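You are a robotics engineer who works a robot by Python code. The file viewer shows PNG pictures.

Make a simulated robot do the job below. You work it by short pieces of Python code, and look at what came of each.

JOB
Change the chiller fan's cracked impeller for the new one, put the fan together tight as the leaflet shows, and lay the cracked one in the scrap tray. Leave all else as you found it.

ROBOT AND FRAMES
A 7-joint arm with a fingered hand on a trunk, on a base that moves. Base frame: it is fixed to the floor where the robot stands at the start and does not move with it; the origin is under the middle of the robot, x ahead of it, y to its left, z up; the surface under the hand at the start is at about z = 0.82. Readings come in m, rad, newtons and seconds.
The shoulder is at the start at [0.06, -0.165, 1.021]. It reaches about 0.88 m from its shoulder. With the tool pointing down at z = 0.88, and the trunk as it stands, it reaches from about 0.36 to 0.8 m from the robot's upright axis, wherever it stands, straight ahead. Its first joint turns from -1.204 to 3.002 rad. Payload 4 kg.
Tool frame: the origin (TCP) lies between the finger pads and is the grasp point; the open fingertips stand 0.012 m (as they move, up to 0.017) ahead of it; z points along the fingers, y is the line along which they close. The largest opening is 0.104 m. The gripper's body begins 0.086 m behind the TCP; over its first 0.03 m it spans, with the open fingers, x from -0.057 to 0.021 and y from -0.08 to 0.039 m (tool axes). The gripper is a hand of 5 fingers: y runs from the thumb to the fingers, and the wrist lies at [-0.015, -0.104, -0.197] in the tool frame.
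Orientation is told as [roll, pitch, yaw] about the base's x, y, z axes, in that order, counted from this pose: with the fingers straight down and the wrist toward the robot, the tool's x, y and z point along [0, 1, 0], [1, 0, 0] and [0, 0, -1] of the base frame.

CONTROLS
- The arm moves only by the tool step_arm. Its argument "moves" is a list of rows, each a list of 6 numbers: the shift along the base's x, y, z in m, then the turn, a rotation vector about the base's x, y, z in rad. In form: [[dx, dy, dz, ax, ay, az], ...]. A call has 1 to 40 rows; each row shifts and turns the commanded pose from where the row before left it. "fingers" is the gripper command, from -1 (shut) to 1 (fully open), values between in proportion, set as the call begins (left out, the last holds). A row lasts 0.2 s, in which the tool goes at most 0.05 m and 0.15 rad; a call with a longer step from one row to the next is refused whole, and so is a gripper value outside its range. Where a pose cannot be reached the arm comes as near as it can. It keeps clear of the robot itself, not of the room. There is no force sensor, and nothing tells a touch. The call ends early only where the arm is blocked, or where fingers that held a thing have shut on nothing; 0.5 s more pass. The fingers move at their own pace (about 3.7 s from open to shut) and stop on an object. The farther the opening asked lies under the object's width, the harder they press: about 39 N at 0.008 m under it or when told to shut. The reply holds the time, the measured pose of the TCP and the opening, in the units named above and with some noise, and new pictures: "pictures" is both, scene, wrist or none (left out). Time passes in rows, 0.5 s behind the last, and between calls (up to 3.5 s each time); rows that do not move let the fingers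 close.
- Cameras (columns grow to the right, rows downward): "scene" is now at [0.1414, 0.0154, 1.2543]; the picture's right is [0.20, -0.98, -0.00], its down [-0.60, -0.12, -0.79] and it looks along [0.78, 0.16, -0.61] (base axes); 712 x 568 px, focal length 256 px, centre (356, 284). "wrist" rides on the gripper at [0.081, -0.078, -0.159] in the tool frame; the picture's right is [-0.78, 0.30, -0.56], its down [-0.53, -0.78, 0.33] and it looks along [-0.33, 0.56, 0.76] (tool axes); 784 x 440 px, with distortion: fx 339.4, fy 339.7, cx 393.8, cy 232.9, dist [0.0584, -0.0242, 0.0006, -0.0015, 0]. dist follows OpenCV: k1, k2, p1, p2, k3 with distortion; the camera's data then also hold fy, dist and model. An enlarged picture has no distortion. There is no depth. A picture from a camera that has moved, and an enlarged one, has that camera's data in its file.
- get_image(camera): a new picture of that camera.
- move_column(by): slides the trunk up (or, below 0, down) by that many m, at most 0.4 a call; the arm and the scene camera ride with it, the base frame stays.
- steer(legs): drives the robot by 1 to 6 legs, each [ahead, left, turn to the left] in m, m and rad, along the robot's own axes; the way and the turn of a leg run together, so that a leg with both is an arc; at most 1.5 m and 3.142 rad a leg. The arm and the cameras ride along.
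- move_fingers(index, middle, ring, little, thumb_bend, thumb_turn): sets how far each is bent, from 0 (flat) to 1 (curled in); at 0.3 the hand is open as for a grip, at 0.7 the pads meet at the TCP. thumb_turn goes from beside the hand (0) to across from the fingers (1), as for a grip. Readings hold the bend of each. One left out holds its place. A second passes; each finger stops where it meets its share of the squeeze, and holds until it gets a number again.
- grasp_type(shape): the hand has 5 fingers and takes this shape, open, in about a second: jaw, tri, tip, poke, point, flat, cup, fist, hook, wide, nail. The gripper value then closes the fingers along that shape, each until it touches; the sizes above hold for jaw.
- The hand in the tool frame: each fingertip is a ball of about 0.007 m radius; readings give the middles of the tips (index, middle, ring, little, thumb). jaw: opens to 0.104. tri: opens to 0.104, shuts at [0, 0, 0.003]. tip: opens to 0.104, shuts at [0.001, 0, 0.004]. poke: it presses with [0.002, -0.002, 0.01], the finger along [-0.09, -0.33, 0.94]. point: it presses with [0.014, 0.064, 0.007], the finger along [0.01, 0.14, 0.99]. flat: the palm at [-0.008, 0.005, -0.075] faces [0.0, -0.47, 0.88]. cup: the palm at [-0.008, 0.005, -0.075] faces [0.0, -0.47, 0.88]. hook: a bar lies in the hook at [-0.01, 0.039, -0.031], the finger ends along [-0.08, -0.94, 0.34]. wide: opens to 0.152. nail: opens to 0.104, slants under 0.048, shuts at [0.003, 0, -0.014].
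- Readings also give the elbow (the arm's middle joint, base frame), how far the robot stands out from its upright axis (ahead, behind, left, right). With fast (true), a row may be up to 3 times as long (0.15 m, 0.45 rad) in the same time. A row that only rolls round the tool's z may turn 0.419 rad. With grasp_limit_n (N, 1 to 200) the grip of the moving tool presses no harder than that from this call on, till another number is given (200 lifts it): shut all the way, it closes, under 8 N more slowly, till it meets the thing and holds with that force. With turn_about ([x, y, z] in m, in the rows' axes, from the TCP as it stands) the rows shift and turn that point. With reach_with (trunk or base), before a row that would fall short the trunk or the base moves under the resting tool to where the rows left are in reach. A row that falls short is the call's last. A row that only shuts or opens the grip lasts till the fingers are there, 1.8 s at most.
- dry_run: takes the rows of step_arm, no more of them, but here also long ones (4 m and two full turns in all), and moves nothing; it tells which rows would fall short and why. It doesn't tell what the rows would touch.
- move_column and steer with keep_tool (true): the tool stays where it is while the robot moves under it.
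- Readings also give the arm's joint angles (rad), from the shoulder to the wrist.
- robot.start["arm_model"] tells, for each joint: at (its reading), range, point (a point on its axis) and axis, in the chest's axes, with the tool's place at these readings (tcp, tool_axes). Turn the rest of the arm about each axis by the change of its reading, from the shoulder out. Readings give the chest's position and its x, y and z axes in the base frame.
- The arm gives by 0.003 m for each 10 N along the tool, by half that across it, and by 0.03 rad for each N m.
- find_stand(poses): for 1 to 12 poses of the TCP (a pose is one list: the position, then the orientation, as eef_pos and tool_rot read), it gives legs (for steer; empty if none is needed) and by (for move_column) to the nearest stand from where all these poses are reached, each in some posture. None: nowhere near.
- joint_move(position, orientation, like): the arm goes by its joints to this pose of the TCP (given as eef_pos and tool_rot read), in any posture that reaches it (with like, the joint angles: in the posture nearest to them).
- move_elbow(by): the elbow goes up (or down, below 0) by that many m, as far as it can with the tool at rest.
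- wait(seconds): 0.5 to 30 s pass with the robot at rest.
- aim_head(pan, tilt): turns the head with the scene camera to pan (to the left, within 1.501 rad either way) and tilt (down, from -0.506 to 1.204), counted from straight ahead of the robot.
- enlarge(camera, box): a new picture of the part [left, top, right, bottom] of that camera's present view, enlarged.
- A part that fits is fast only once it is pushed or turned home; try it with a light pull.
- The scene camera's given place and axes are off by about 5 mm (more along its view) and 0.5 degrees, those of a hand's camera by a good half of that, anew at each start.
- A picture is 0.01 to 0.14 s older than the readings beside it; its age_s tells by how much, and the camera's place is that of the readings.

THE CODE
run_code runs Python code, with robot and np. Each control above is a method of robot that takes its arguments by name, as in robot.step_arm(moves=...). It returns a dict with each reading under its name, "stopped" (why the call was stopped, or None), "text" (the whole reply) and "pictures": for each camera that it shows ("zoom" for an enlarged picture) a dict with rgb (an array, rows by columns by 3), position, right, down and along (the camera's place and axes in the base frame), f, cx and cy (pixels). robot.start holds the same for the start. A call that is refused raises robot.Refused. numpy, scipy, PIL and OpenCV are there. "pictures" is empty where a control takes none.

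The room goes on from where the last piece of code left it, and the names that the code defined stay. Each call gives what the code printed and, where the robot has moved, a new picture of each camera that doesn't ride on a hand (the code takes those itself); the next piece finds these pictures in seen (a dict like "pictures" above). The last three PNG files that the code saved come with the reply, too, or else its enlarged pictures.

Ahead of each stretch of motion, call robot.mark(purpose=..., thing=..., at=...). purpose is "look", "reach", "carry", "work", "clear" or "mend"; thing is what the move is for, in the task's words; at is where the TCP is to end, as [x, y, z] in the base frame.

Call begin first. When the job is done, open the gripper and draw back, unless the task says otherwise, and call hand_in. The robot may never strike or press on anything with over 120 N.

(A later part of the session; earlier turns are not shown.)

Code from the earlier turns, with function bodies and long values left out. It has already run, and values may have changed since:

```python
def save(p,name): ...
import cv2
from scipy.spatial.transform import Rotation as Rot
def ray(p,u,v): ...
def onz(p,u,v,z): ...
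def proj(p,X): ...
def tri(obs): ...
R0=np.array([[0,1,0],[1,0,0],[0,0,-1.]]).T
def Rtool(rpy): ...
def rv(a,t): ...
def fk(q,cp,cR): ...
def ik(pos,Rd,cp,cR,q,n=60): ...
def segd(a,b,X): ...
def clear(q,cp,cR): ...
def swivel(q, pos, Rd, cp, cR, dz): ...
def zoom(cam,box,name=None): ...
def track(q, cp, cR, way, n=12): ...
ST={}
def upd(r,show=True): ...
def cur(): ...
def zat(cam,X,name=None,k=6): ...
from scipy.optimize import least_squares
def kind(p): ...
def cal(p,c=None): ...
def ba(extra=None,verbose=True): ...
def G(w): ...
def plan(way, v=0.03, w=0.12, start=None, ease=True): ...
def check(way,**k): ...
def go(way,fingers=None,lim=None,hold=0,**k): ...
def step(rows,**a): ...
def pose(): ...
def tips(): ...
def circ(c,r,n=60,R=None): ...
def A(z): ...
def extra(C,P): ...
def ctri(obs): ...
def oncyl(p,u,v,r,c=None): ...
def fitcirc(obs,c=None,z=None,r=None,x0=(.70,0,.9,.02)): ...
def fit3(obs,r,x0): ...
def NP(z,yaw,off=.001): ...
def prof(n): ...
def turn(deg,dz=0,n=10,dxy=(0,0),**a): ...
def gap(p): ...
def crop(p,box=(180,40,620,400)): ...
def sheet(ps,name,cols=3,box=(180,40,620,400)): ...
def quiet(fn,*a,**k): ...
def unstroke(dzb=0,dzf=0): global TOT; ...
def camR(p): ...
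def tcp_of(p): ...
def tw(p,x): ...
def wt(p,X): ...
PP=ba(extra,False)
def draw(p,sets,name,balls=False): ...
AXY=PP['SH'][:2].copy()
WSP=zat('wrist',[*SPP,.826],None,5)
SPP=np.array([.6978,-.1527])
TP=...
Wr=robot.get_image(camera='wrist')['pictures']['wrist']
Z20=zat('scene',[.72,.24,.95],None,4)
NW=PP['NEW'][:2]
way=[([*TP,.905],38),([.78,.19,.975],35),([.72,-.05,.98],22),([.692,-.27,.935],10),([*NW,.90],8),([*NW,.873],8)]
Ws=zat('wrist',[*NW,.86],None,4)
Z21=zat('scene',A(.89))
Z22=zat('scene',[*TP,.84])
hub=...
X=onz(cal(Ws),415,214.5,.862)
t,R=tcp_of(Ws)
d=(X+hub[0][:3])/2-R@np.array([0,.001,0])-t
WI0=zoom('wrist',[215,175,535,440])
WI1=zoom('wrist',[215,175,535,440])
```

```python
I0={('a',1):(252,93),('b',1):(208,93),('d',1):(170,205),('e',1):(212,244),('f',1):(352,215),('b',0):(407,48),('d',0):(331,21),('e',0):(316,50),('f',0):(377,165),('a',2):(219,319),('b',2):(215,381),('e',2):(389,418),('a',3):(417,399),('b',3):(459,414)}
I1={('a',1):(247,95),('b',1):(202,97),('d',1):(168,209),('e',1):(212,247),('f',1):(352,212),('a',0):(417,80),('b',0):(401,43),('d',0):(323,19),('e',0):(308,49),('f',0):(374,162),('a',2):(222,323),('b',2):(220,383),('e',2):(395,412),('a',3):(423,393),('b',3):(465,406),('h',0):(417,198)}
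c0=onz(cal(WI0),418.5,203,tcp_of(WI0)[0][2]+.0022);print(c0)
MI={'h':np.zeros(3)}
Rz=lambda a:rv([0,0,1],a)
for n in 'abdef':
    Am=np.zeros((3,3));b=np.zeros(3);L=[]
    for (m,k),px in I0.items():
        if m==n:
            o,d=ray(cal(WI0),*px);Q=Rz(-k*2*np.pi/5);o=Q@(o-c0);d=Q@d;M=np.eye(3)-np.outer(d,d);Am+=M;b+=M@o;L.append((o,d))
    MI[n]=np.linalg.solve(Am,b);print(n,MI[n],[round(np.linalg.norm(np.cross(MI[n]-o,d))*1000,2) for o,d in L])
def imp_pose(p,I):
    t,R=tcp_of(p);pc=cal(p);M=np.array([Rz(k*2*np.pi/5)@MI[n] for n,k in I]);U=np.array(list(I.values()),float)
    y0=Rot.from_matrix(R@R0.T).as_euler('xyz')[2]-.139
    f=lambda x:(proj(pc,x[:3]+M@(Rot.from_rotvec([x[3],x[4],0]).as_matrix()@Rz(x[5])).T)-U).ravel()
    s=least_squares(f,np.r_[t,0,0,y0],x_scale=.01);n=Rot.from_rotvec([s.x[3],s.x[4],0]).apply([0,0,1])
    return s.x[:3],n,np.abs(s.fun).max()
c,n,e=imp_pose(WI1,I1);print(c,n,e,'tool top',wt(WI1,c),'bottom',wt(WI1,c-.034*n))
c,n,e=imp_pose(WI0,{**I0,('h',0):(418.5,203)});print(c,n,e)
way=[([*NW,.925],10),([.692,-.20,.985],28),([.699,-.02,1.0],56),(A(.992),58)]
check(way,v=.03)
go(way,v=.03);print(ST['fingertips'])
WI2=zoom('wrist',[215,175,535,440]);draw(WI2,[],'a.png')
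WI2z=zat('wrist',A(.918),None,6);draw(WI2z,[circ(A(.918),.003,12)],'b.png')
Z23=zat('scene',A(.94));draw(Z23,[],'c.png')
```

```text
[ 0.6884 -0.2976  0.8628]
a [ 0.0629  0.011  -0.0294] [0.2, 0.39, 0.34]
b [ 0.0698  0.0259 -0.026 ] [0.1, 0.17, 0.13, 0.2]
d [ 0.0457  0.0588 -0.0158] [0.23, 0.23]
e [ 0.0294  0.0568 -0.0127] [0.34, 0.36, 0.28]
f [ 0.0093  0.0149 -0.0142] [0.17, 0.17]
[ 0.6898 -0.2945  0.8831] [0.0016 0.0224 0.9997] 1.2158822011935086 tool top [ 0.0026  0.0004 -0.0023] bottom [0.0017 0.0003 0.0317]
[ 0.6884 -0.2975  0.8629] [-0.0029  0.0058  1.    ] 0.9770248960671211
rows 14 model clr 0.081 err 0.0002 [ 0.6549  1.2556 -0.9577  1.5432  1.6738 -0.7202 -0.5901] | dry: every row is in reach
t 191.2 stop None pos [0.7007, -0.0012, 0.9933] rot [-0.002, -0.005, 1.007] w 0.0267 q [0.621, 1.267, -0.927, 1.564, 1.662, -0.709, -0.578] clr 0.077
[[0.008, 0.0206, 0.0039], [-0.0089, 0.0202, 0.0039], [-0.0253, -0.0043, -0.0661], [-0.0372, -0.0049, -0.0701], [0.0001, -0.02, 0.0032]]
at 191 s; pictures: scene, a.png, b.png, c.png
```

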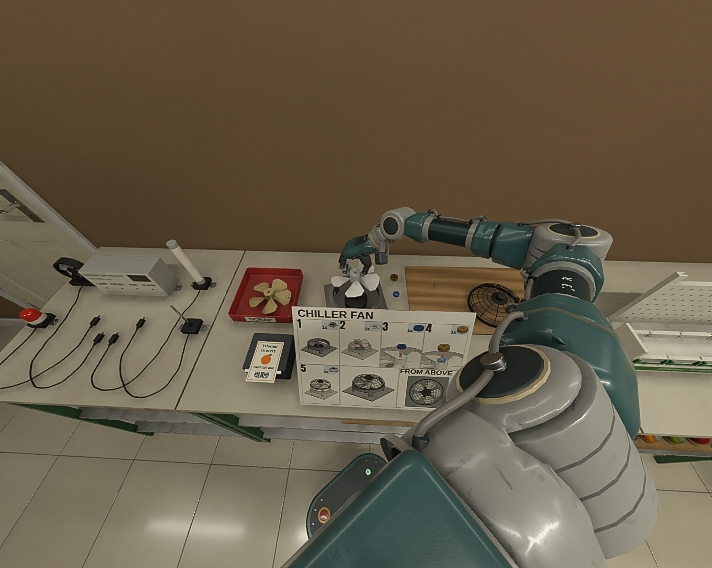

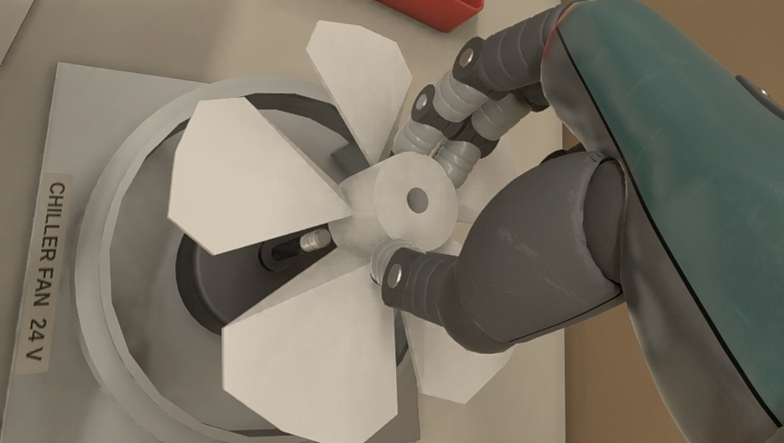

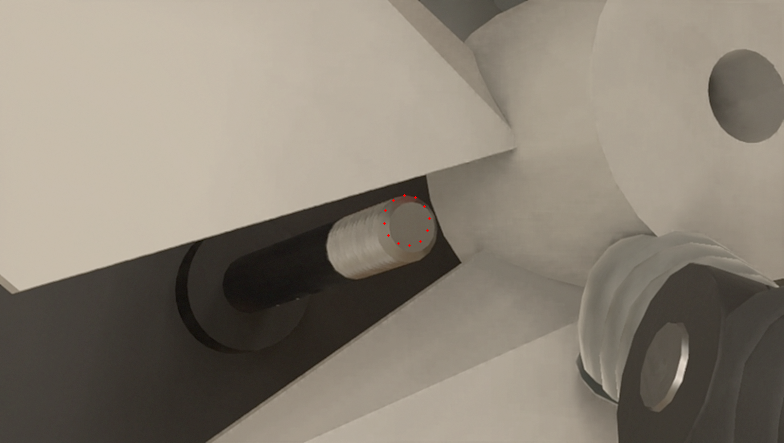

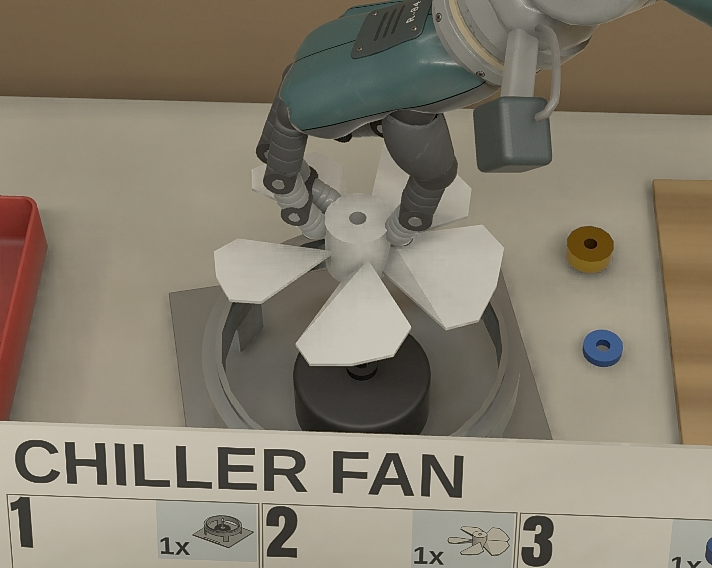

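```python
I2={('a',1):(244,97),('b',1):(199,101),('d',1):(168,216),('e',1):(213,254),('f',1):(352,215),('a',0):(412,78),('b',0):(397,42),('d',0):(319,20),('e',0):(306,50),('f',0):(373,164),('a',2):(224,326),('b',2):(224,388),('e',2):(398,414),('a',3):(424,391),('b',3):(467,403),('h',0):(417.5,200)}
c,n,e=imp_pose(WI2,I2);bot=c-.034*n;print(c,n,e,'tool top',wt(WI2,c),'bottom',wt(WI2,bot),bot)
sh=onz(cal(WI2z),411,226,.9183);print('shaft',sh,tcp_of(WI2)[0])
print('scene hole',onz(cal(Z23),357,218,c[2]),'collar',oncyl(Z23,362,369,0)[0], 'PFL',onz(cal(Z23),169,293,PP['PFL'][2])-PP['PFL'])
WI2l=zoom('wrist',[215,185,346,259]);draw(WI2l,[],'c.png')
rot=np.cross(n,[0,0,1]);d=sh-bot;d[2]+=.005;print(rot,d)
ta=bot-tcp_of(WI2)[0]
w=np.array([.15,.25,.25,.2,.1,.05]);w2=np.array([.3,.4,.3,0,0,0])
step([[d[0]*b,d[1]*b,d[2]*a,*(rot*b)] for a,b in zip(w,w2)],turn_about=[float(x) for x in ta])
WI3=zoom('wrist',[215,175,535,440]);draw(WI3,[],'a.png')
WI3z=zat('wrist',A(.89),None,6);draw(WI3z,[circ(A(.918),.003,12),circ(A(.90),.004,12),circ(A(.866),.008,24)],'b.png')
```

```text
[ 0.6988 -0.0005  0.9939] [-0.0123  0.0024  0.9999] 1.2664061392562758 tool top [ 0.0022  0.0001 -0.0019] bottom [0.0019 0.0001 0.0321] [ 0.6992 -0.0006  0.9599]
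shaft [ 0.7004 -0.0019  0.9183] [ 0.7006 -0.0018  0.9919]
scene hole [0.6989 0.0006 0.9939] collar [ 0.7    -0.0012  0.859 ] PFL [-0.0004  0.0001  0.    ]
[ 0.0024  0.0123 -0.    ] [ 0.0012 -0.0013 -0.0366]
t 192.8 stop None pos [0.7012, -0.0026, 0.9546] rot [0.01, -0.003, 1.006] w 0.0271 q [0.578, 1.21, -0.932, 1.482, 1.686, -0.672, -0.654] clr 0.064
at 193 s; pictures: scene, c.png, a.png, b.png
```

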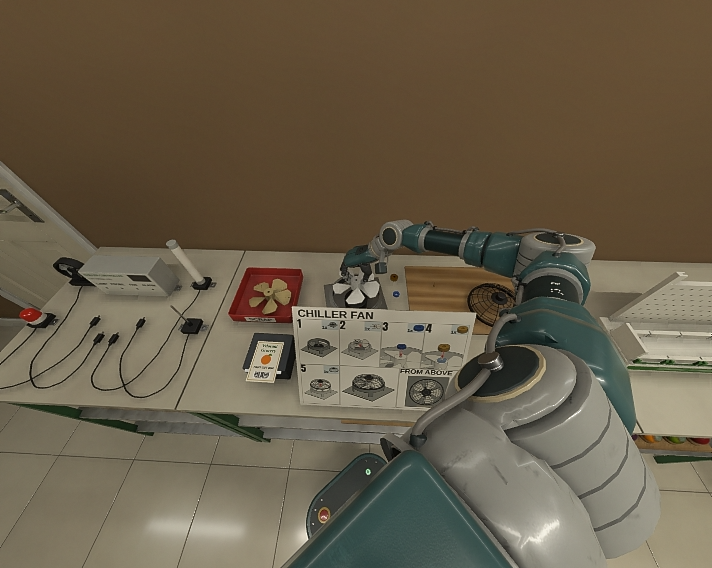

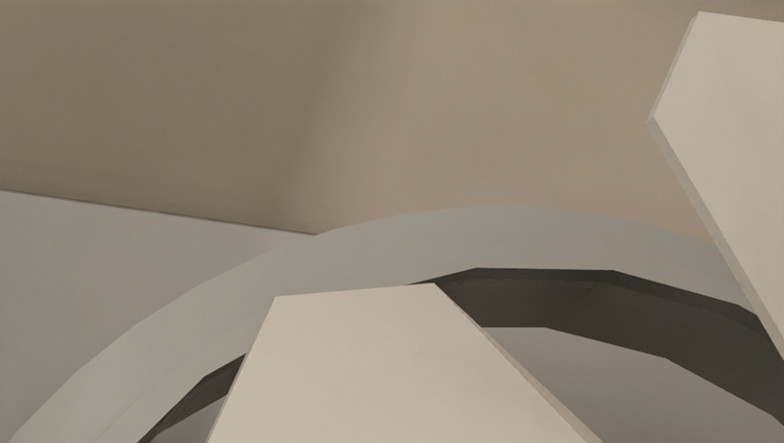

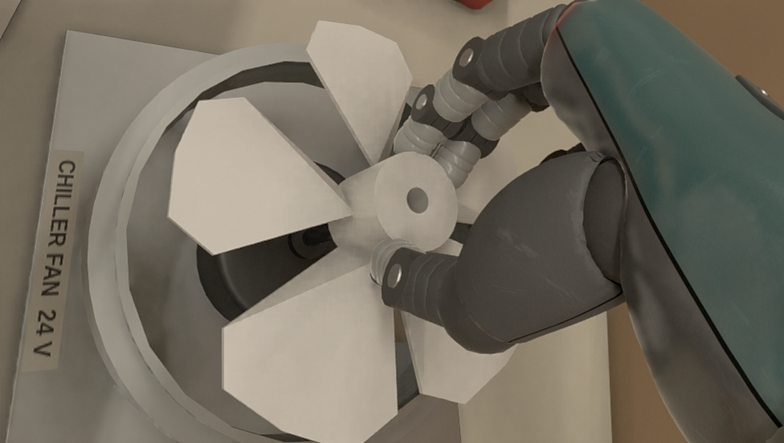

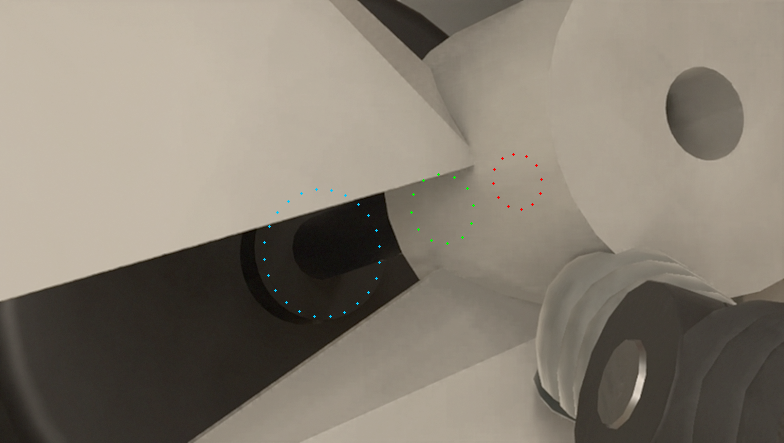

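```python
col=fitcirc([(WI2z,[(187,286),(197,322),(222,346),(250,351),(285,337),(192,255)])],c=sh[:2],x0=(0,0,.866,.008));print(col)
c3=fitcirc([(WI3z,[(255,250),(263,285),(285,311),(318,324),(355,310)])],z=col[0][2],r=col[0][3]);print(c3)
pn2=onz(cal(WI2),58.5,62.5,.8228);pn3=onz(cal(WI3),67,30,.8228);print('PNL shift',pn3-pn2)
l2=onz(cal(WI2),48,374,.8228);l3=onz(cal(WI3),58,371,.8228);print('label shift',l3-l2)
c,n,e=imp_pose(WI3,I2);bot=c-.034*n;print(c,n,e,bot,tcp_of(WI3)[0])
```

```text
(array([ 0.7004, -0.0019,  0.8664,  0.0093]), array([-0.2,  0. ,  0.2,  0.1, -0.1, -0.1]))
(array([ 0.6999, -0.0006,  0.8664,  0.0093]), array([-0.2, -0. ,  0.1,  0.2, -0.3]))
PNL shift [-0.0015  0.0025  0.    ]
label shift [-0.001   0.0015  0.    ]
[ 0.6977 -0.0014  0.9582] [-0.0032 -0.0016  1.    ] 1.266406105310807 [ 0.6978 -0.0013  0.9242] [ 0.6995 -0.0026  0.9563]
at 193 s; pictures: none, as the robot has not moved
```

```python
step([[.0022,.0003,-.001,0,0,0],[0,0,-.002,0,0,0]])
WI4=zoom('wrist',[215,175,535,440]);draw(WI4,[],'a.png')
WI4z=zat('wrist',A(.89),None,6);draw(WI4z,[],'b.png')
from scipy.ndimage import map_coordinates
def edgefit(p,c,z,r,angs,sign,span=.002,ch=None):
    # find a circle's edge along radial lines (angles from the direction toward the camera)
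    g=cv2.GaussianBlur(np.array(p['rgb']).astype(np.float32),(0,0),1.2);g=g.mean(2) if ch is None else g@np.array(ch,np.float32)
    pc=cal(p);a0=np.arctan2(*(pc['position'][:2]-c)[::-1]);pts=[]
    for a in np.radians(angs)+a0:
        rr=np.linspace(r-span,r+span,81);v=0
        for da in(-.04,0,.04):
            U=proj(pc,np.stack([c[0]+rr*np.cos(a+da),c[1]+rr*np.sin(a+da),0*rr+z],1));v=v+map_coordinates(g,U[:,::-1].T,order=1)
        gr=np.gradient(v);gr=np.abs(gr) if sign==0 else gr*sign
        i=np.argmax(gr[2:-2])+2;pts.append(tuple(proj(pc,[c[0]+rr[i]*np.cos(a),c[1]+rr[i]*np.sin(a),z])[0]))
    return pts
pts=edgefit(WI2z,sh[:2],.8664,.0093,np.arange(-30,60,8),-1);col=fitcirc([(WI2z,pts)],z=.8664,r=.0093);print(col)
for p in(WI3z,WI4z):
    pts=edgefit(p,AXY,.8664,.0093,np.arange(-30,60,8),-1);print(fitcirc([(p,pts)],z=.8664,r=.0093))
c,n,e=imp_pose(WI4,I2);bot=c-.034*n;print(c,n,e,bot,tcp_of(WI4)[0])
```

```text
t 193.7 stop None pos [0.7033, -0.0024, 0.9519] rot [0.01, -0.003, 1.006] w 0.0278 q [0.579, 1.197, -0.93, 1.464, 1.688, -0.675, -0.665] clr 0.065
(array([ 0.7005, -0.0021,  0.8664,  0.0093]), array([-0.1, -0.1,  0. ,  0. ,  0. ,  0.1,  0. ,  0. ,  0. ,  0. , -0. , -0.1]))
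(array([ 0.7   , -0.0004,  0.8664,  0.0093]), array([-0., -0.,  0.,  0.,  0.,  0.,  0.,  0., -0., -0.,  0., -0.]))
(array([ 0.6997, -0.0017,  0.8664,  0.0093]), array([-0.1, -0.1, -0. ,  0. ,  0.1,  0. ,  0. ,  0. ,  0. ,  0. , -0.1, -0.1]))
[ 0.7011 -0.0018  0.9532] [-0.0008  0.001   1.    ] 1.2664060626070182 [ 0.7012 -0.0018  0.9192] [ 0.703  -0.0031  0.9512]
at 194 s; pictures: scene, a.png, b.png
```

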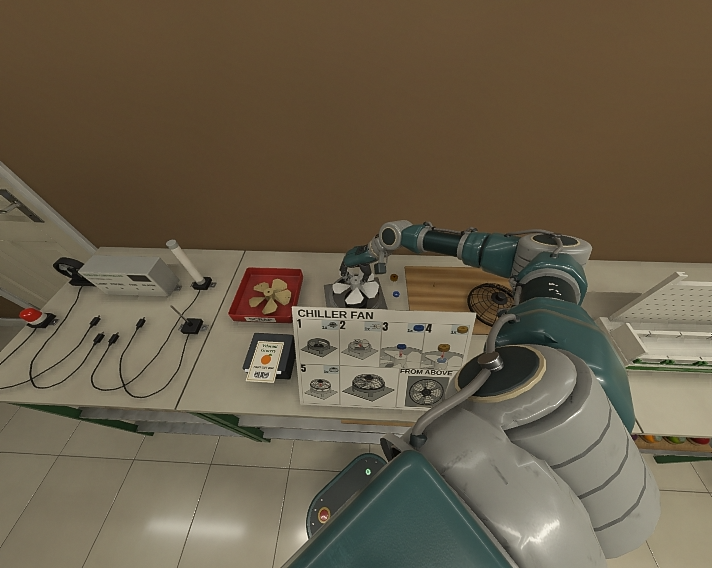

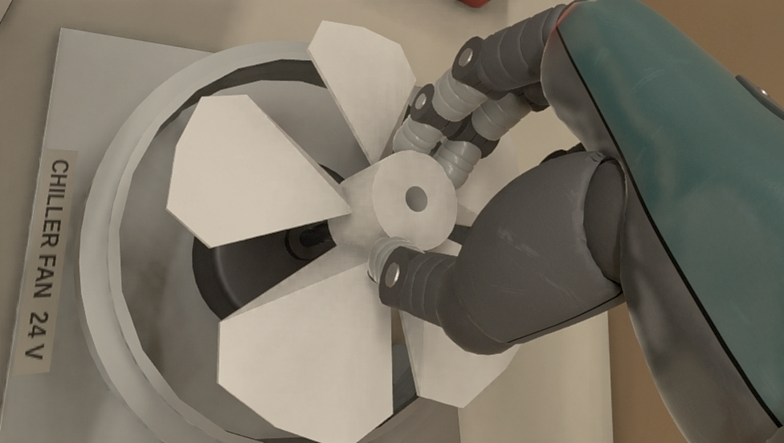

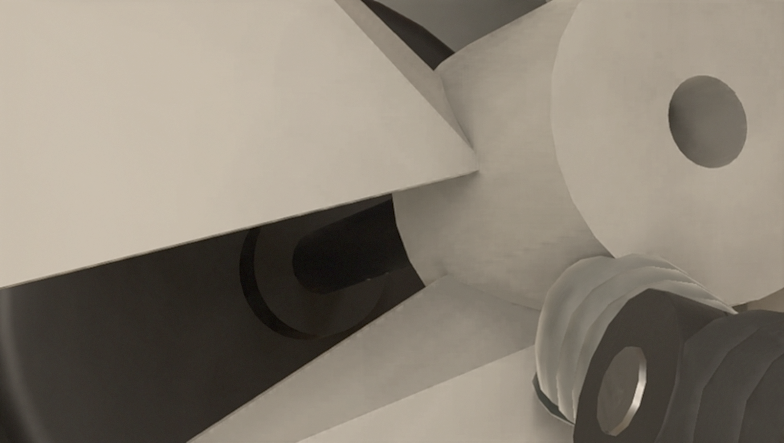

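```python
I4={('a',1):(247,95),('b',1):(201,97),('d',1):(167,208),('e',1):(211,247),('f',1):(351,213),('a',0):(416,81),('b',0):(401,43),('d',0):(323,20),('e',0):(308,49),('f',0):(373,163),('a',2):(220,321),('b',2):(218,382),('e',2):(393,413),('a',3):(420,394),('b',3):(462,407),('h',0):(415.5,199)}
c,n,e=imp_pose(WI4,I4);bot=c-.034*n;print(c,n,e,bot,tcp_of(WI4)[0],ST['fingertips'])
for p,pts,I,pp in((WI3z,[(385,195),(390,228),(403,257),(419,279),(424,62),(450,40)],I2,WI3),(WI4z,[(393,197),(397,230),(410,262),(425,286),(434,70),(455,52)],I4,WI4)):
    c,n,e=imp_pose(pp,I);bot=c-.034*n
    print(bot,fitcirc([(p,pts)],z=bot[2],r=.017))
print('ref',onz(cal(Ws),415,214.5,.8625),fitcirc([(Ws,[(217,256),(221,284),(236,312),(246,177),(270,160)])],z=.8285,r=.017,x0=(*NW,.83,.017)))
```

```text
[ 0.7009 -0.0015  0.9529] [-0.0096  0.0079  0.9999] 1.4250201181149578 [ 0.7012 -0.0018  0.9189] [ 0.703  -0.0031  0.9512] [[0.009, 0.022, 0.0048], [-0.0091, 0.0186, 0.0025], [-0.0253, -0.0043, -0.0661], [-0.0372, -0.0049, -0.0701], [0.0018, -0.02, 0.0024]]
[ 0.6978 -0.0013  0.9242] (array([ 0.6981, -0.0018,  0.9242,  0.017 ]), array([-0.1,  0.2,  0.1, -0.2, -0. ,  0. ]))
[ 0.7012 -0.0018  0.9189] (array([ 0.7015, -0.002 ,  0.9189,  0.017 ]), array([-0.1,  0.1,  0. , -0.1, -0. ,  0. ]))
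ref [ 0.6902 -0.2985  0.8625] (array([ 0.6903, -0.2988,  0.8285,  0.017 ]), array([-0. ,  0.2, -0.1, -0.1,  0. ]))
at 194 s; pictures: none, as the robot has not moved
```

```python
robot.mark(purpose='work',thing='new impeller',at=list(A(.899)))
step([[-.0015,.0002,0,0,0,0],[0,0,-.001,0,0,0],[0,0,-.002,0,0,0],[0,0,-.002,0,0,0],[0,0,-.002,0,0,0]]);print(ST['fingertips'])
WI5=zoom('wrist',[215,175,535,440]);draw(WI5,[],'a.png')
WI5z=zat('wrist',A(.89),None,6);draw(WI5z,[],'b.png')
pts=edgefit(WI5z,AXY,.8664,.0093,np.arange(-30,60,8),-1);print(fitcirc([(WI5z,pts)],z=.8664,r=.0093),tcp_of(WI5)[0])
```

```text
t 195.2 stop None pos [0.7018, -0.0013, 0.9443] rot [0.01, -0.003, 1.006] w 0.027 q [0.569, 1.189, -0.932, 1.457, 1.686, -0.663, -0.672] clr 0.062
[[0.0091, 0.0217, 0.0038], [-0.0091, 0.0186, 0.0025], [-0.0253, -0.0043, -0.0661], [-0.0372, -0.0049, -0.0701], [0.0009, -0.0196, 0.0035]]
(array([ 0.7009, -0.0008,  0.8664,  0.0093]), array([-0. , -0.1, -0. ,  0. ,  0.1,  0. ,  0. ,  0. ,  0. , -0. , -0. , -0.1])) [ 0.7026 -0.0016  0.9436]
at 195 s; pictures: scene, a.png, b.png
```

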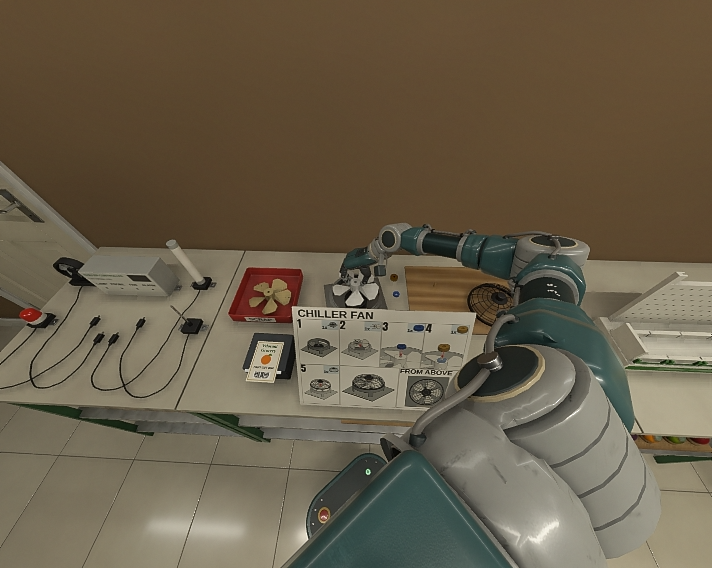

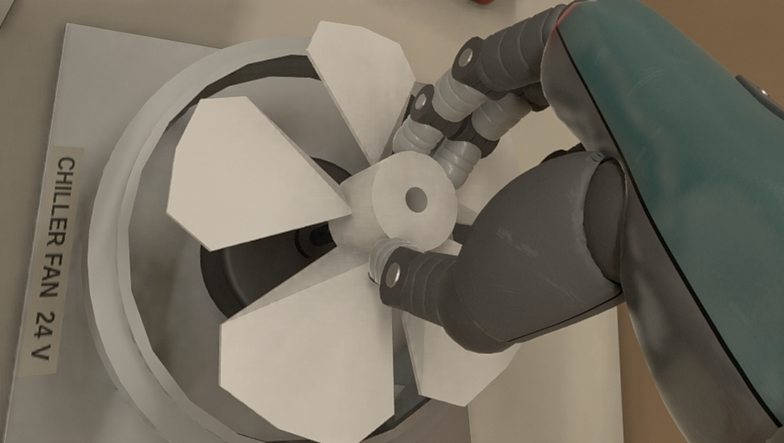

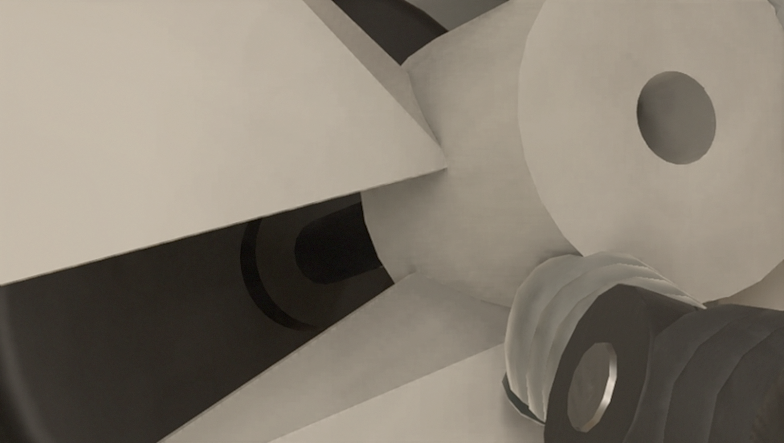

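```python
step([[0,0,-.003,0,0,0]]+[[0,0,-.005,0,0,0]]*5);z=(ST['eef_pos'][2])
Wt=zat('wrist',A(.915),None,4);draw(Wt,[],'a.png')
u=proj(cal(Wt),tw(Wt,[.0024,0,-.002]))[0];print(u,ST['fingertips'])
if z<.919:
    step([[0,0,-.005,0,0,0]]*2+[[0,0,-.004,0,0,0],[0,0,-.003,0,0,0],[0,0,-.002,0,0,0],[0,0,-.001,0,0,0]]);print(ST['fingertips'])
    Wu=zat('wrist',A(.90),None,4);draw(Wu,[],'b.png')
    Z24=zat('scene',A(.92));draw(Z24,[],'c.png')
```

```text
t 196.6 stop None pos [0.7024, -0.001, 0.9163] rot [0.01, -0.001, 1.006] w 0.027 q [0.539, 1.138, -0.932, 1.389, 1.7, -0.639, -0.735] clr 0.061
[412.3685 229.8416] [[0.0091, 0.0217, 0.0038], [-0.0091, 0.0186, 0.0025], [-0.0253, -0.0043, -0.0661], [-0.0372, -0.0049, -0.0701], [-0.0001, -0.0208, 0.0019]]
t 198.3 stop None pos [0.7014, -0.0022, 0.8982] rot [0.008, -0.005, 1.006] w 0.0275 q [0.518, 1.103, -0.927, 1.344, 1.712, -0.618, -0.78] clr 0.056
[[0.0091, 0.0217, 0.0038], [-0.0091, 0.0186, 0.0025], [-0.0253, -0.0043, -0.0661], [-0.0372, -0.0049, -0.0701], [0.0012, -0.0196, 0.0017]]
at 198 s; pictures: scene, a.png, b.png, c.png
```

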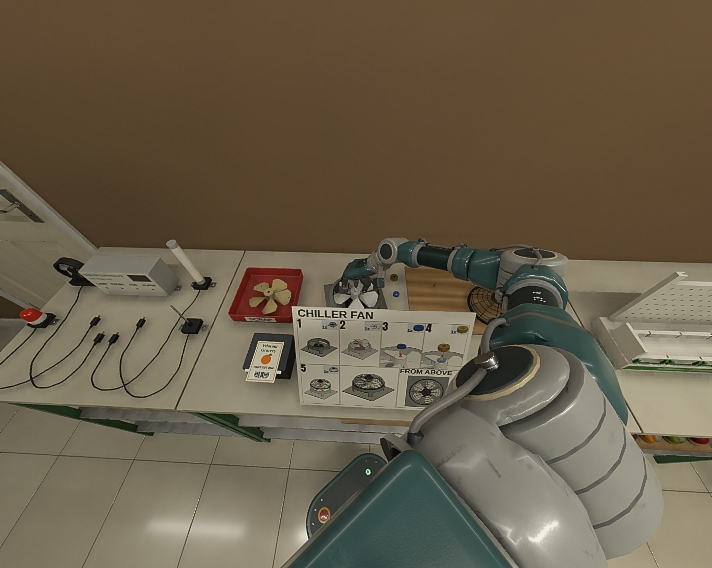

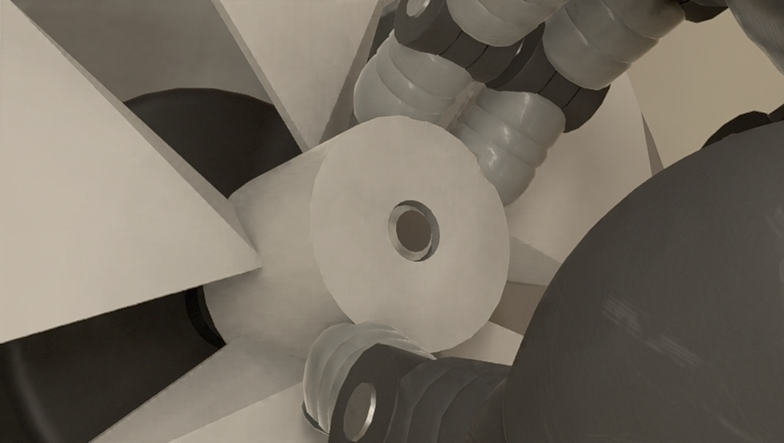

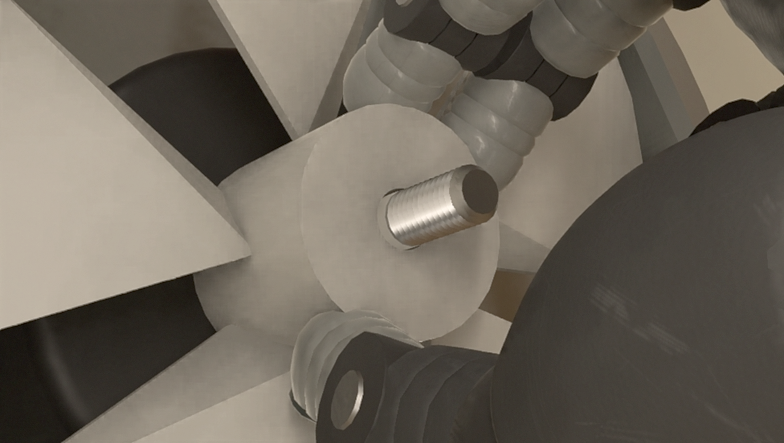

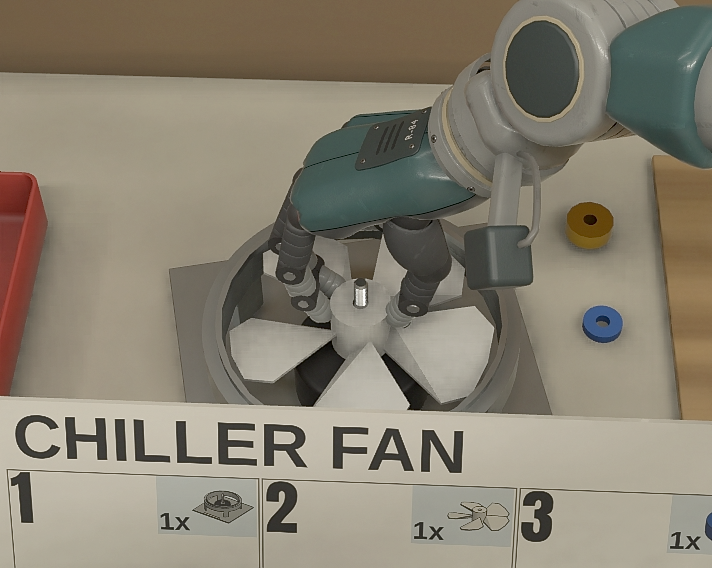

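```python
robot.mark(purpose='clear',thing='new impeller',at=list(A(.94)))
step([[0]*6,[0,0,.001,0,0,0]],fingers=G(.050))
Wv=zat('wrist',A(.90),None,4);draw(Wv,[],'a.png')
robot.mark(purpose='reach',thing='blue spacer',at=[*SPP,.825])
way=[(A(.94),57),([.70,-.06,.95],46),([.698,-.14,.92],33),([*SPP,.895],31)]
check(way+[([*SPP,.82],31)])
go(way,v=.03,fingers=G(.075))
upd(robot.grasp_type(shape='nail'));print(ST['fingertips'],ST['bend'])
go([([*SPP,.845],31)],v=.006,fingers=G(.036));print(ST['fingertips'],ST['bend'])
Ww=zat('wrist',[*SPP,.835],None,3);draw(Ww,[circ([*SPP,.827],.012,24)],'b.png',True)
Z25=zat('scene',[*SPP,.85]);draw(Z25,[],'c.png')
```

```text
t 200.1 stop None pos [0.7012, -0.0004, 0.8972] rot [0.01, -0.003, 1.006] w 0.0504 q [0.52, 1.101, -0.927, 1.342, 1.712, -0.621, -0.78] clr 0.056
rows 11 model clr 0.015 err 0.0002 [ 0.27    1.1103 -0.8359  1.0627  1.9965 -0.3589 -0.8672] | dry: every row is in reach
t 202.7 stop None pos [0.6967, -0.1536, 0.8946] rot [-0.004, 0.011, 0.543] w 0.0745 q [0.358, 1.342, -0.972, 1.335, 1.855, -0.335, -0.539] clr 0.074
t 203.6 stop None pos [0.6965, -0.1535, 0.8945] rot [-0.004, 0.012, 0.543] w 0.0979 q [0.358, 1.342, -0.974, 1.337, 1.854, -0.335, -0.538] clr 0.073
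[[-0.0006, 0.0586, 0.0023], [-0.0087, -0.0031, -0.0441], [-0.0253, -0.0074, -0.0548], [-0.0366, -0.0079, -0.0616], [0.0, -0.0593, 0.0008]] [0.3, 0.91, 0.95, 0.96, 0.35, 0.98]
t 205.9 stop None pos [0.7003, -0.1519, 0.8469] rot [-0.001, -0.006, 0.544] w 0.0359 q [0.286, 1.203, -0.885, 1.175, 1.977, -0.332, -0.77] clr 0.038
[[0.0028, 0.0247, -0.0142], [-0.0092, -0.0038, -0.0473], [-0.0253, -0.0074, -0.0548], [-0.0372, -0.0078, -0.0606], [0.0017, -0.0263, -0.0142]] [0.67, 0.93, 0.95, 0.96, 0.47, 1.0]
at 206 s; pictures: scene, a.png, b.png, c.png
```

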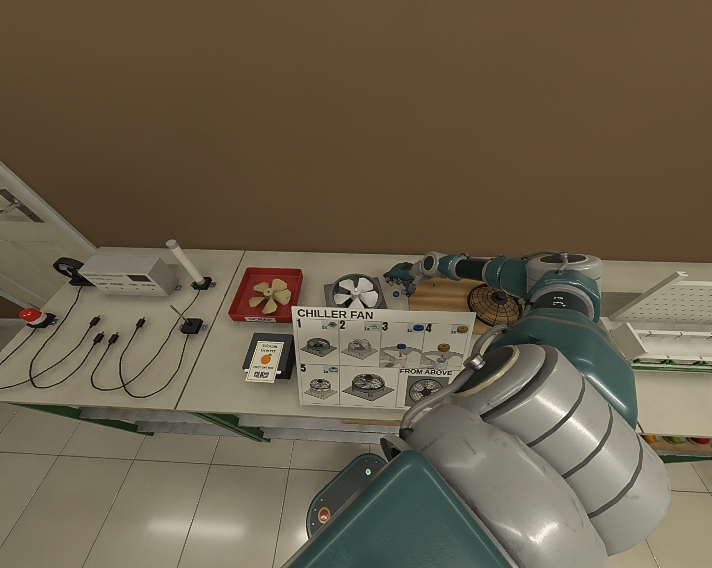

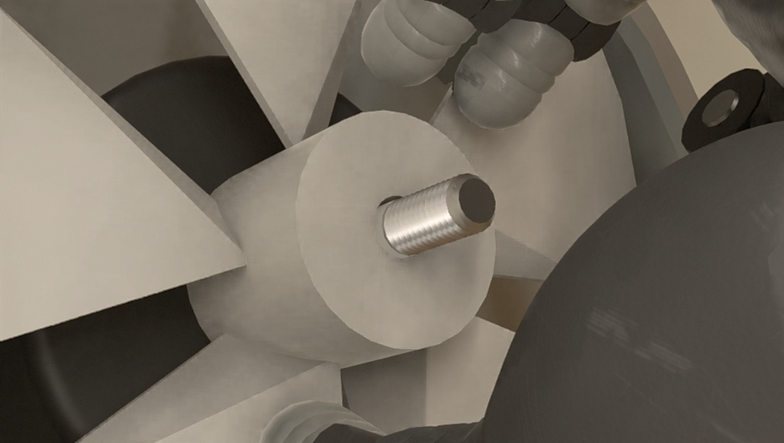

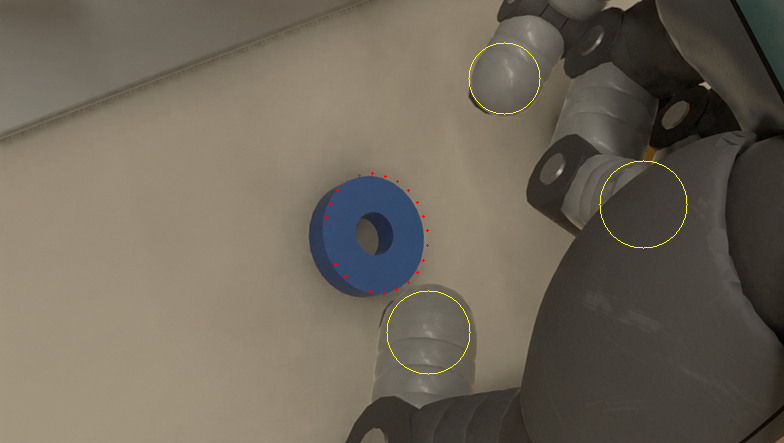

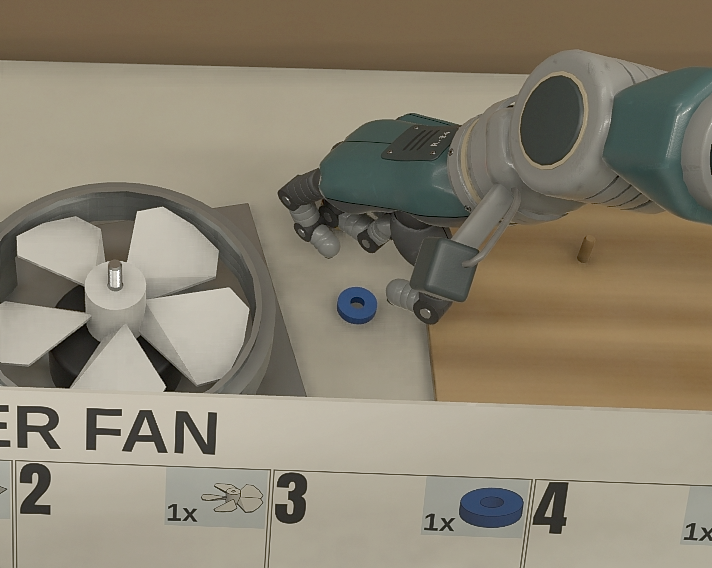

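```python
Wx=zat('wrist',tw(Ww,[0,-.035,-.012]),None,2.6);draw(Wx,[],'a.png',True)
hp=[(296,213),(315,150),(380,111),(435,128),(495,255),(475,320),(410,350),(335,312)]
hub=fitcirc([(Wv,hp)],r=.017);print(hub,'protrusion',oncyl(Wv,477,201,0,hub[0][:2])[0][2]-hub[0][2])
X=onz(cal(Ww),374.5,233.5,.827);print('spacer',X,wt(Ww,X))
k=ctri([(Z25,426,313),(Ww,385,440)]);print('knuckle',k,wt(Ww,k[0]))
print('board edge',onz(cal(Z25),430,330,.827),onz(cal(Z25),436,400,.827))
q,cp,cR=cur()
for yaw in(31,22,15):
  for dz in(0,.05):
    qq=swivel(q,np.array(ST['eef_pos']),Rtool(ST['tool_rot']),cp,cR,dz)
    qq,res=track(qq,cp,cR,[(ST['eef_pos'],31),([*SPP,.813],yaw)]);print(yaw,dz,qq,{k:round(v,3) for k,v in clear(qq,cp,cR).items()})
```

```text
(array([ 0.7006, -0.0009,  0.8988,  0.017 ]), array([ 0.1,  0. ,  0.1, -0.1, -0.3,  0.3,  0. , -0.2])) protrusion 0.018159955487676127
spacer [ 0.6969 -0.1526  0.827 ] [ 0.0017 -0.0016  0.0192]
knuckle (array([ 0.6614, -0.1766,  0.8546]), [0.0011301656663800566, 0.001130165666380064]) [-0.0005 -0.0443 -0.0086]
board edge [ 0.6657 -0.1867  0.827 ] [ 0.6191 -0.1703  0.827 ]
31 0 [ 0.2727  1.0921 -0.8384  1.0383  2.0156 -0.3579 -0.8986] {'up': 0.084, 'fore': 0.011, 'wr': 0.137, 'cam': 0.134}
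31 0.05 [ 0.5731  1.1574 -1.374   1.0381  2.6103 -0.2436 -1.2489] {'up': 0.103, 'fore': 0.034, 'wr': 0.149, 'cam': 0.134}
22 0 [ 0.3741  1.1471 -1.0701  1.1132  1.788  -0.1932 -0.4263] {'up': 0.097, 'fore': 0.018, 'wr': 0.116, 'cam': 0.135}
22 0.05 [ 0.686   1.1791 -1.5707  1.1134  2.5748 -0.0774 -1.0081] {'up': 0.114, 'fore': 0.037, 'wr': 0.135, 'cam': 0.135}
15 0 [ 0.3871  1.1585 -1.1085  1.1635  1.1543 -0.173   0.3228] {'up': 0.101, 'fore': 0.016, 'wr': 0.102, 'cam': 0.137}
15 0.05 [ 0.875   1.1751 -1.8639  1.1636  2.6194  0.0584 -0.8401] {'up': 0.126, 'fore': 0.042, 'wr': 0.126, 'cam': 0.137}
at 206 s; pictures: a.png
```

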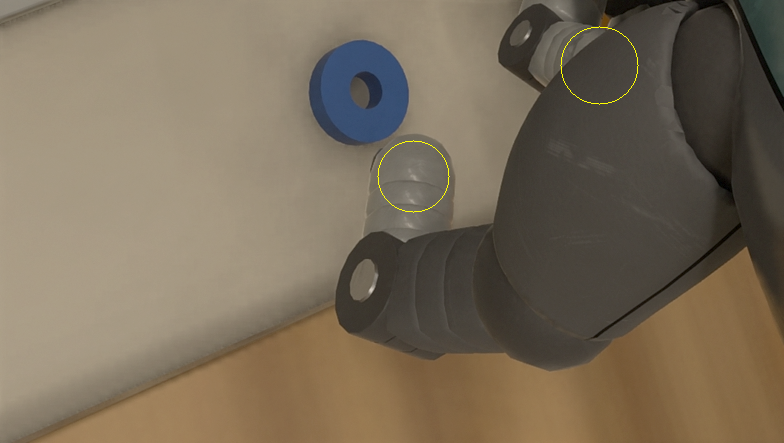

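```python
upd(robot.grasp_type(shape='tip'));print(ST['fingertips'],ST['bend'])
t,R=tcp_of(Ww)
d=X-R@np.array([.0005,-.0005,0])-t;d[2]=-.008;print(d)
step([[*(d/10),0,0,0]]*10,fingers=G(.034),grasp_limit_n=6);print(ST['fingertips'])
Wy=zat('wrist',[*SPP,.829],None,5);draw(Wy,[],'a.png',True)
Z26=zat('scene',[*SPP,.85]);draw(Z26,[],'c.png')
```

```text
t 206.8 stop None pos [0.7003, -0.1518, 0.8472] rot [-0.001, -0.006, 0.544] w 0.0916 q [0.286, 1.203, -0.887, 1.175, 1.976, -0.332, -0.768] clr 0.038
[[-0.0001, 0.0556, 0.0032], [-0.0092, -0.0038, -0.0473], [-0.0253, -0.0074, -0.0548], [-0.0372, -0.0078, -0.0606], [0.0018, -0.0572, 0.0028]] [0.33, 0.93, 0.95, 0.96, 0.35, 0.97]
[-0.0015  0.0005 -0.008 ]
t 210.8 stop None pos [0.6999, -0.1525, 0.8366] rot [0.001, -0.006, 0.544] w 0.0355 q [0.274, 1.176, -0.867, 1.145, 1.991, -0.335, -0.806] clr 0.031
[[-0.0003, 0.0242, 0.0035], [-0.0092, -0.0038, -0.0473], [-0.0253, -0.0074, -0.0548], [-0.0361, -0.0079, -0.0623], [-0.0008, -0.0254, 0.0033]]
at 211 s; pictures: scene, a.png, c.png
```

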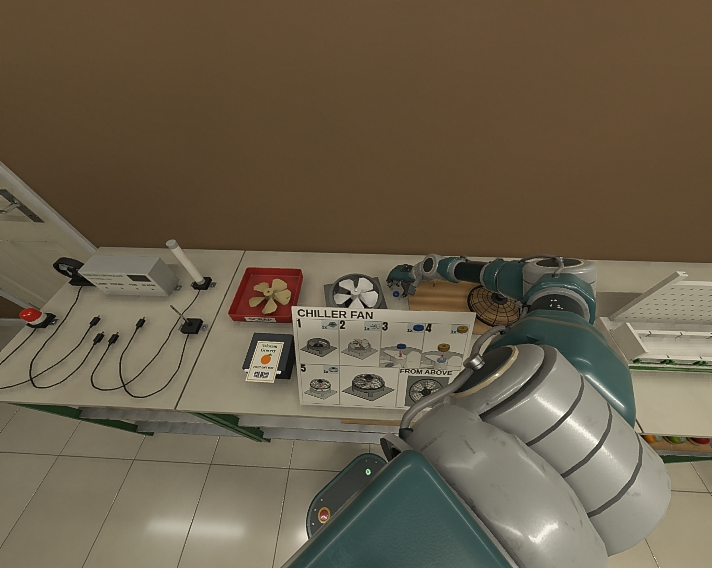

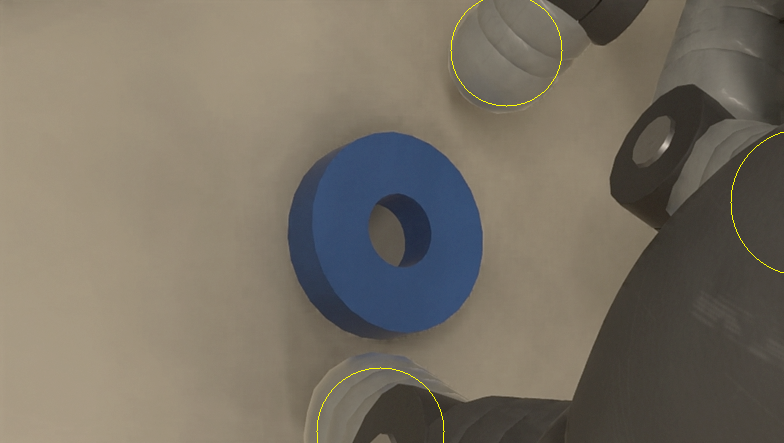

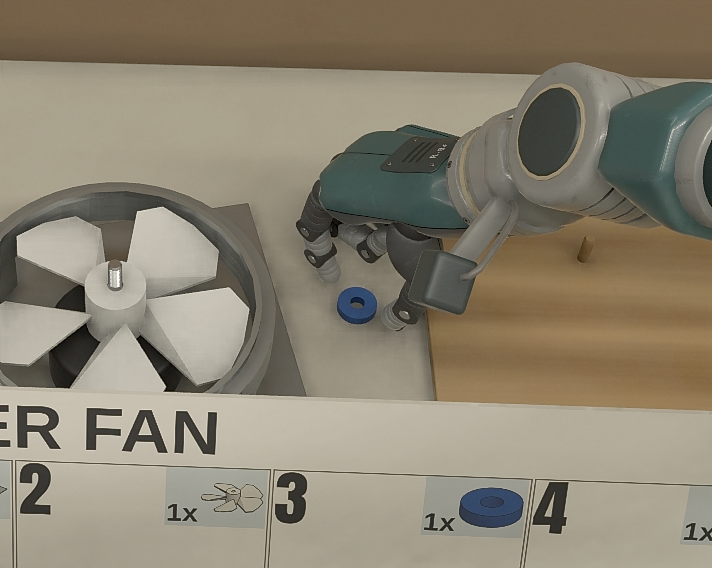

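```python
BLUE=[-1,0,1]
def spacer_fit(p,c,z,angs=np.r_[100:261:10]):
    pts=edgefit(p,np.array(c),z,.012,angs,-1,span=.003,ch=BLUE)
    return pts,fitcirc([(p,pts)],r=.012,x0=(*c,z,.012))
X=onz(cal(Wy),399.5,230.5,.827);print(X,wt(Wy,X),tcp_of(Wy)[0])
pts,f=spacer_fit(Wy,X[:2],.827,np.r_[85:276:10]);print(f,wt(Wy,f[0][:3]))
pts,f2=spacer_fit(WSP,SPP,.827,np.r_[85:276:10]);print(f2)
pts,f3=spacer_fit(Ww,np.array([.6969,-.1526]),.827,np.r_[85:276:10]);print(f3,tcp_of(Ww)[0])
```

```text
[ 0.6983 -0.1529  0.827 ] [ 0.0016 -0.0007  0.0107] [ 0.6996 -0.154   0.8377]
(array([ 0.6993, -0.1531,  0.8255,  0.012 ]), array([ 0. , -0.1, -0. , -0. ,  0. ,  0. ,  0. ,  0. , -0. ,  0.1, -0. , -0. ,  0. ,  0. , -0.1, -0.1,  0. ,  0. ,  0. , -0. ])) [0.0009 0.0001 0.0122]
(array([ 0.6989, -0.1528,  0.8255,  0.012 ]), array([ 0. ,  0. , -0. , -0. , -0. , -0. ,  0. ,  0. ,  0. ,  0. , -0. , -0. , -0. , -0. , -0. , -0. ,  0. ,  0.1, -0. , -0. ]))
(array([ 0.6984, -0.153 ,  0.8246,  0.012 ]), array([-0. , -0. , -0. , -0. ,  0. ,  0. , -0. ,  0.1,  0. ,  0. , -0.1, -0.1,  0. ,  0. ,  0. , -0.1,  0. ,  0. ,  0. ,  0. ])) [ 0.6991 -0.1533  0.8462]
at 211 s; pictures: none, as the robot has not moved
```

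```python
step([[-.0004,.0007,-.004,0,0,0],[0,0,-.0022,0,0,0],[0,0,-.001,0,0,0]])
Wz=zat('wrist',[*SPP,.829],None,5);pts,f=spacer_fit(Wz,SPP,.8265,np.r_[100:261:10]);s_=wt(Wz,f[0][:3]);print(f,s_,ST['fingertips'])
draw(Wz,[],'a.png',True)
if abs(s_[0])<.0017 and s_[2]<.0062:
    step([[0]*6,[0]*6],fingers=G(.014),grasp_limit_n=6);print(ST['fingertips'])
    Wz2=zat('wrist',[*SPP,.829],None,5);draw(Wz2,[],'b.png',True)
    robot.mark(purpose='carry',thing='blue spacer',at=list(A(.912)))
    step([[0,0,.002,0,0,0],[0,0,.005,0,0,0],[0,0,.008,0,0,0]]);print(ST['fingertips'])
    Wz3=zat('wrist',pose()[0]-[0,0,.004],None,5);draw(Wz3,[],'c.png',True)
```

```text
t 211.5 stop None pos [0.6979, -0.153, 0.8317] rot [-0.001, -0.006, 0.544] w 0.0354 q [0.269, 1.161, -0.859, 1.127, 1.995, -0.335, -0.826] clr 0.027
(array([ 0.6992, -0.1533,  0.8258,  0.012 ]), array([-0. , -0. , -0. ,  0. ,  0. ,  0. ,  0. ,  0. , -0. , -0. ,  0. ,  0. ,  0. , -0.1, -0. ,  0. ,  0. ])) [-0.0003  0.001   0.0072] [[-0.0003, 0.0242, 0.0035], [-0.0092, -0.0038, -0.0473], [-0.0253, -0.0074, -0.0548], [-0.0361, -0.0079, -0.0623], [-0.0008, -0.0254, 0.0033]]
at 212 s; pictures: scene, a.png
```

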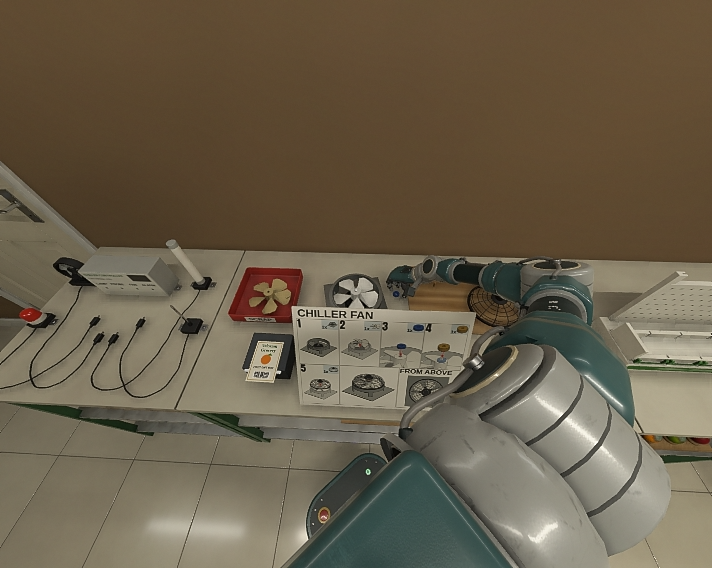

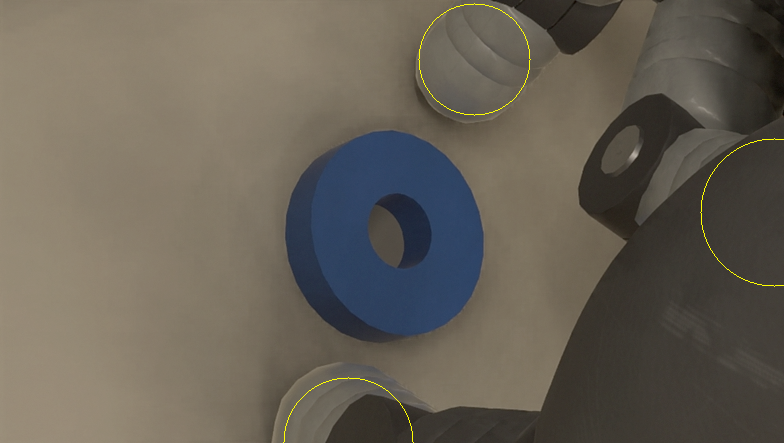

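```python
step([[.0005,.0003,-.002,0,0,0]])
Wz=zat('wrist',[*SPP,.829],None,5);pts,f=spacer_fit(Wz,SPP,.8265,np.r_[100:261:10]);s_=wt(Wz,f[0][:3]);print(f[0],s_,ST['fingertips'])
step([[0]*6,[0]*6],fingers=G(.014),grasp_limit_n=6);print(ST['fingertips'])
Wz2=zat('wrist',[*SPP,.829],None,5);draw(Wz2,[],'b.png',True)
robot.mark(purpose='carry',thing='blue spacer',at=list(A(.912)))
step([[0,0,.002,0,0,0],[0,0,.005,0,0,0],[0,0,.008,0,0,0]]);print(ST['fingertips'])
Wz3=zat('wrist',pose()[0]-[0,0,.004],None,5);draw(Wz3,[],'c.png',True)
```

```text
t 211.9 stop None pos [0.6983, -0.1527, 0.8324] rot [-0.002, -0.007, 0.545] w 0.0358 q [0.274, 1.154, -0.857, 1.117, 1.993, -0.344, -0.829] clr 0.024
[ 0.6996 -0.153   0.825   0.012 ] [0.0001 0.0003 0.0069] [[-0.0003, 0.0242, 0.0035], [-0.0092, -0.0038, -0.0473], [-0.0253, -0.0074, -0.0548], [-0.0361, -0.0079, -0.0623], [-0.0008, -0.0254, 0.0033]]
t 213.0 stop None pos [0.6983, -0.1532, 0.8323] rot [-0.002, -0.007, 0.545] w 0.0219 q [0.274, 1.154, -0.857, 1.115, 1.995, -0.346, -0.831] clr 0.024
[[0.0012, 0.0132, 0.0039], [-0.0082, -0.0041, -0.0532], [-0.0253, -0.0078, -0.0613], [-0.0363, -0.0071, -0.0672], [-0.0001, -0.0182, 0.003]]
t 214.3 stop stopped in row 3: the held thing left the tool; the commanded pose is now the measured one pos [0.6972, -0.1505, 0.844] rot [0.0, -0.01, 0.544] w 0.0137 q [0.276, 1.196, -0.876, 1.175, 1.965, -0.328, -0.766] clr 0.034
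[[0.0006, 0.0153, 0.0042], [-0.0093, -0.0034, -0.0473], [-0.0248, -0.0076, -0.0562], [-0.0362, -0.0081, -0.0621], [-0.0001, -0.0144, 0.0018]]
at 214 s; pictures: scene, b.png, c.png
```

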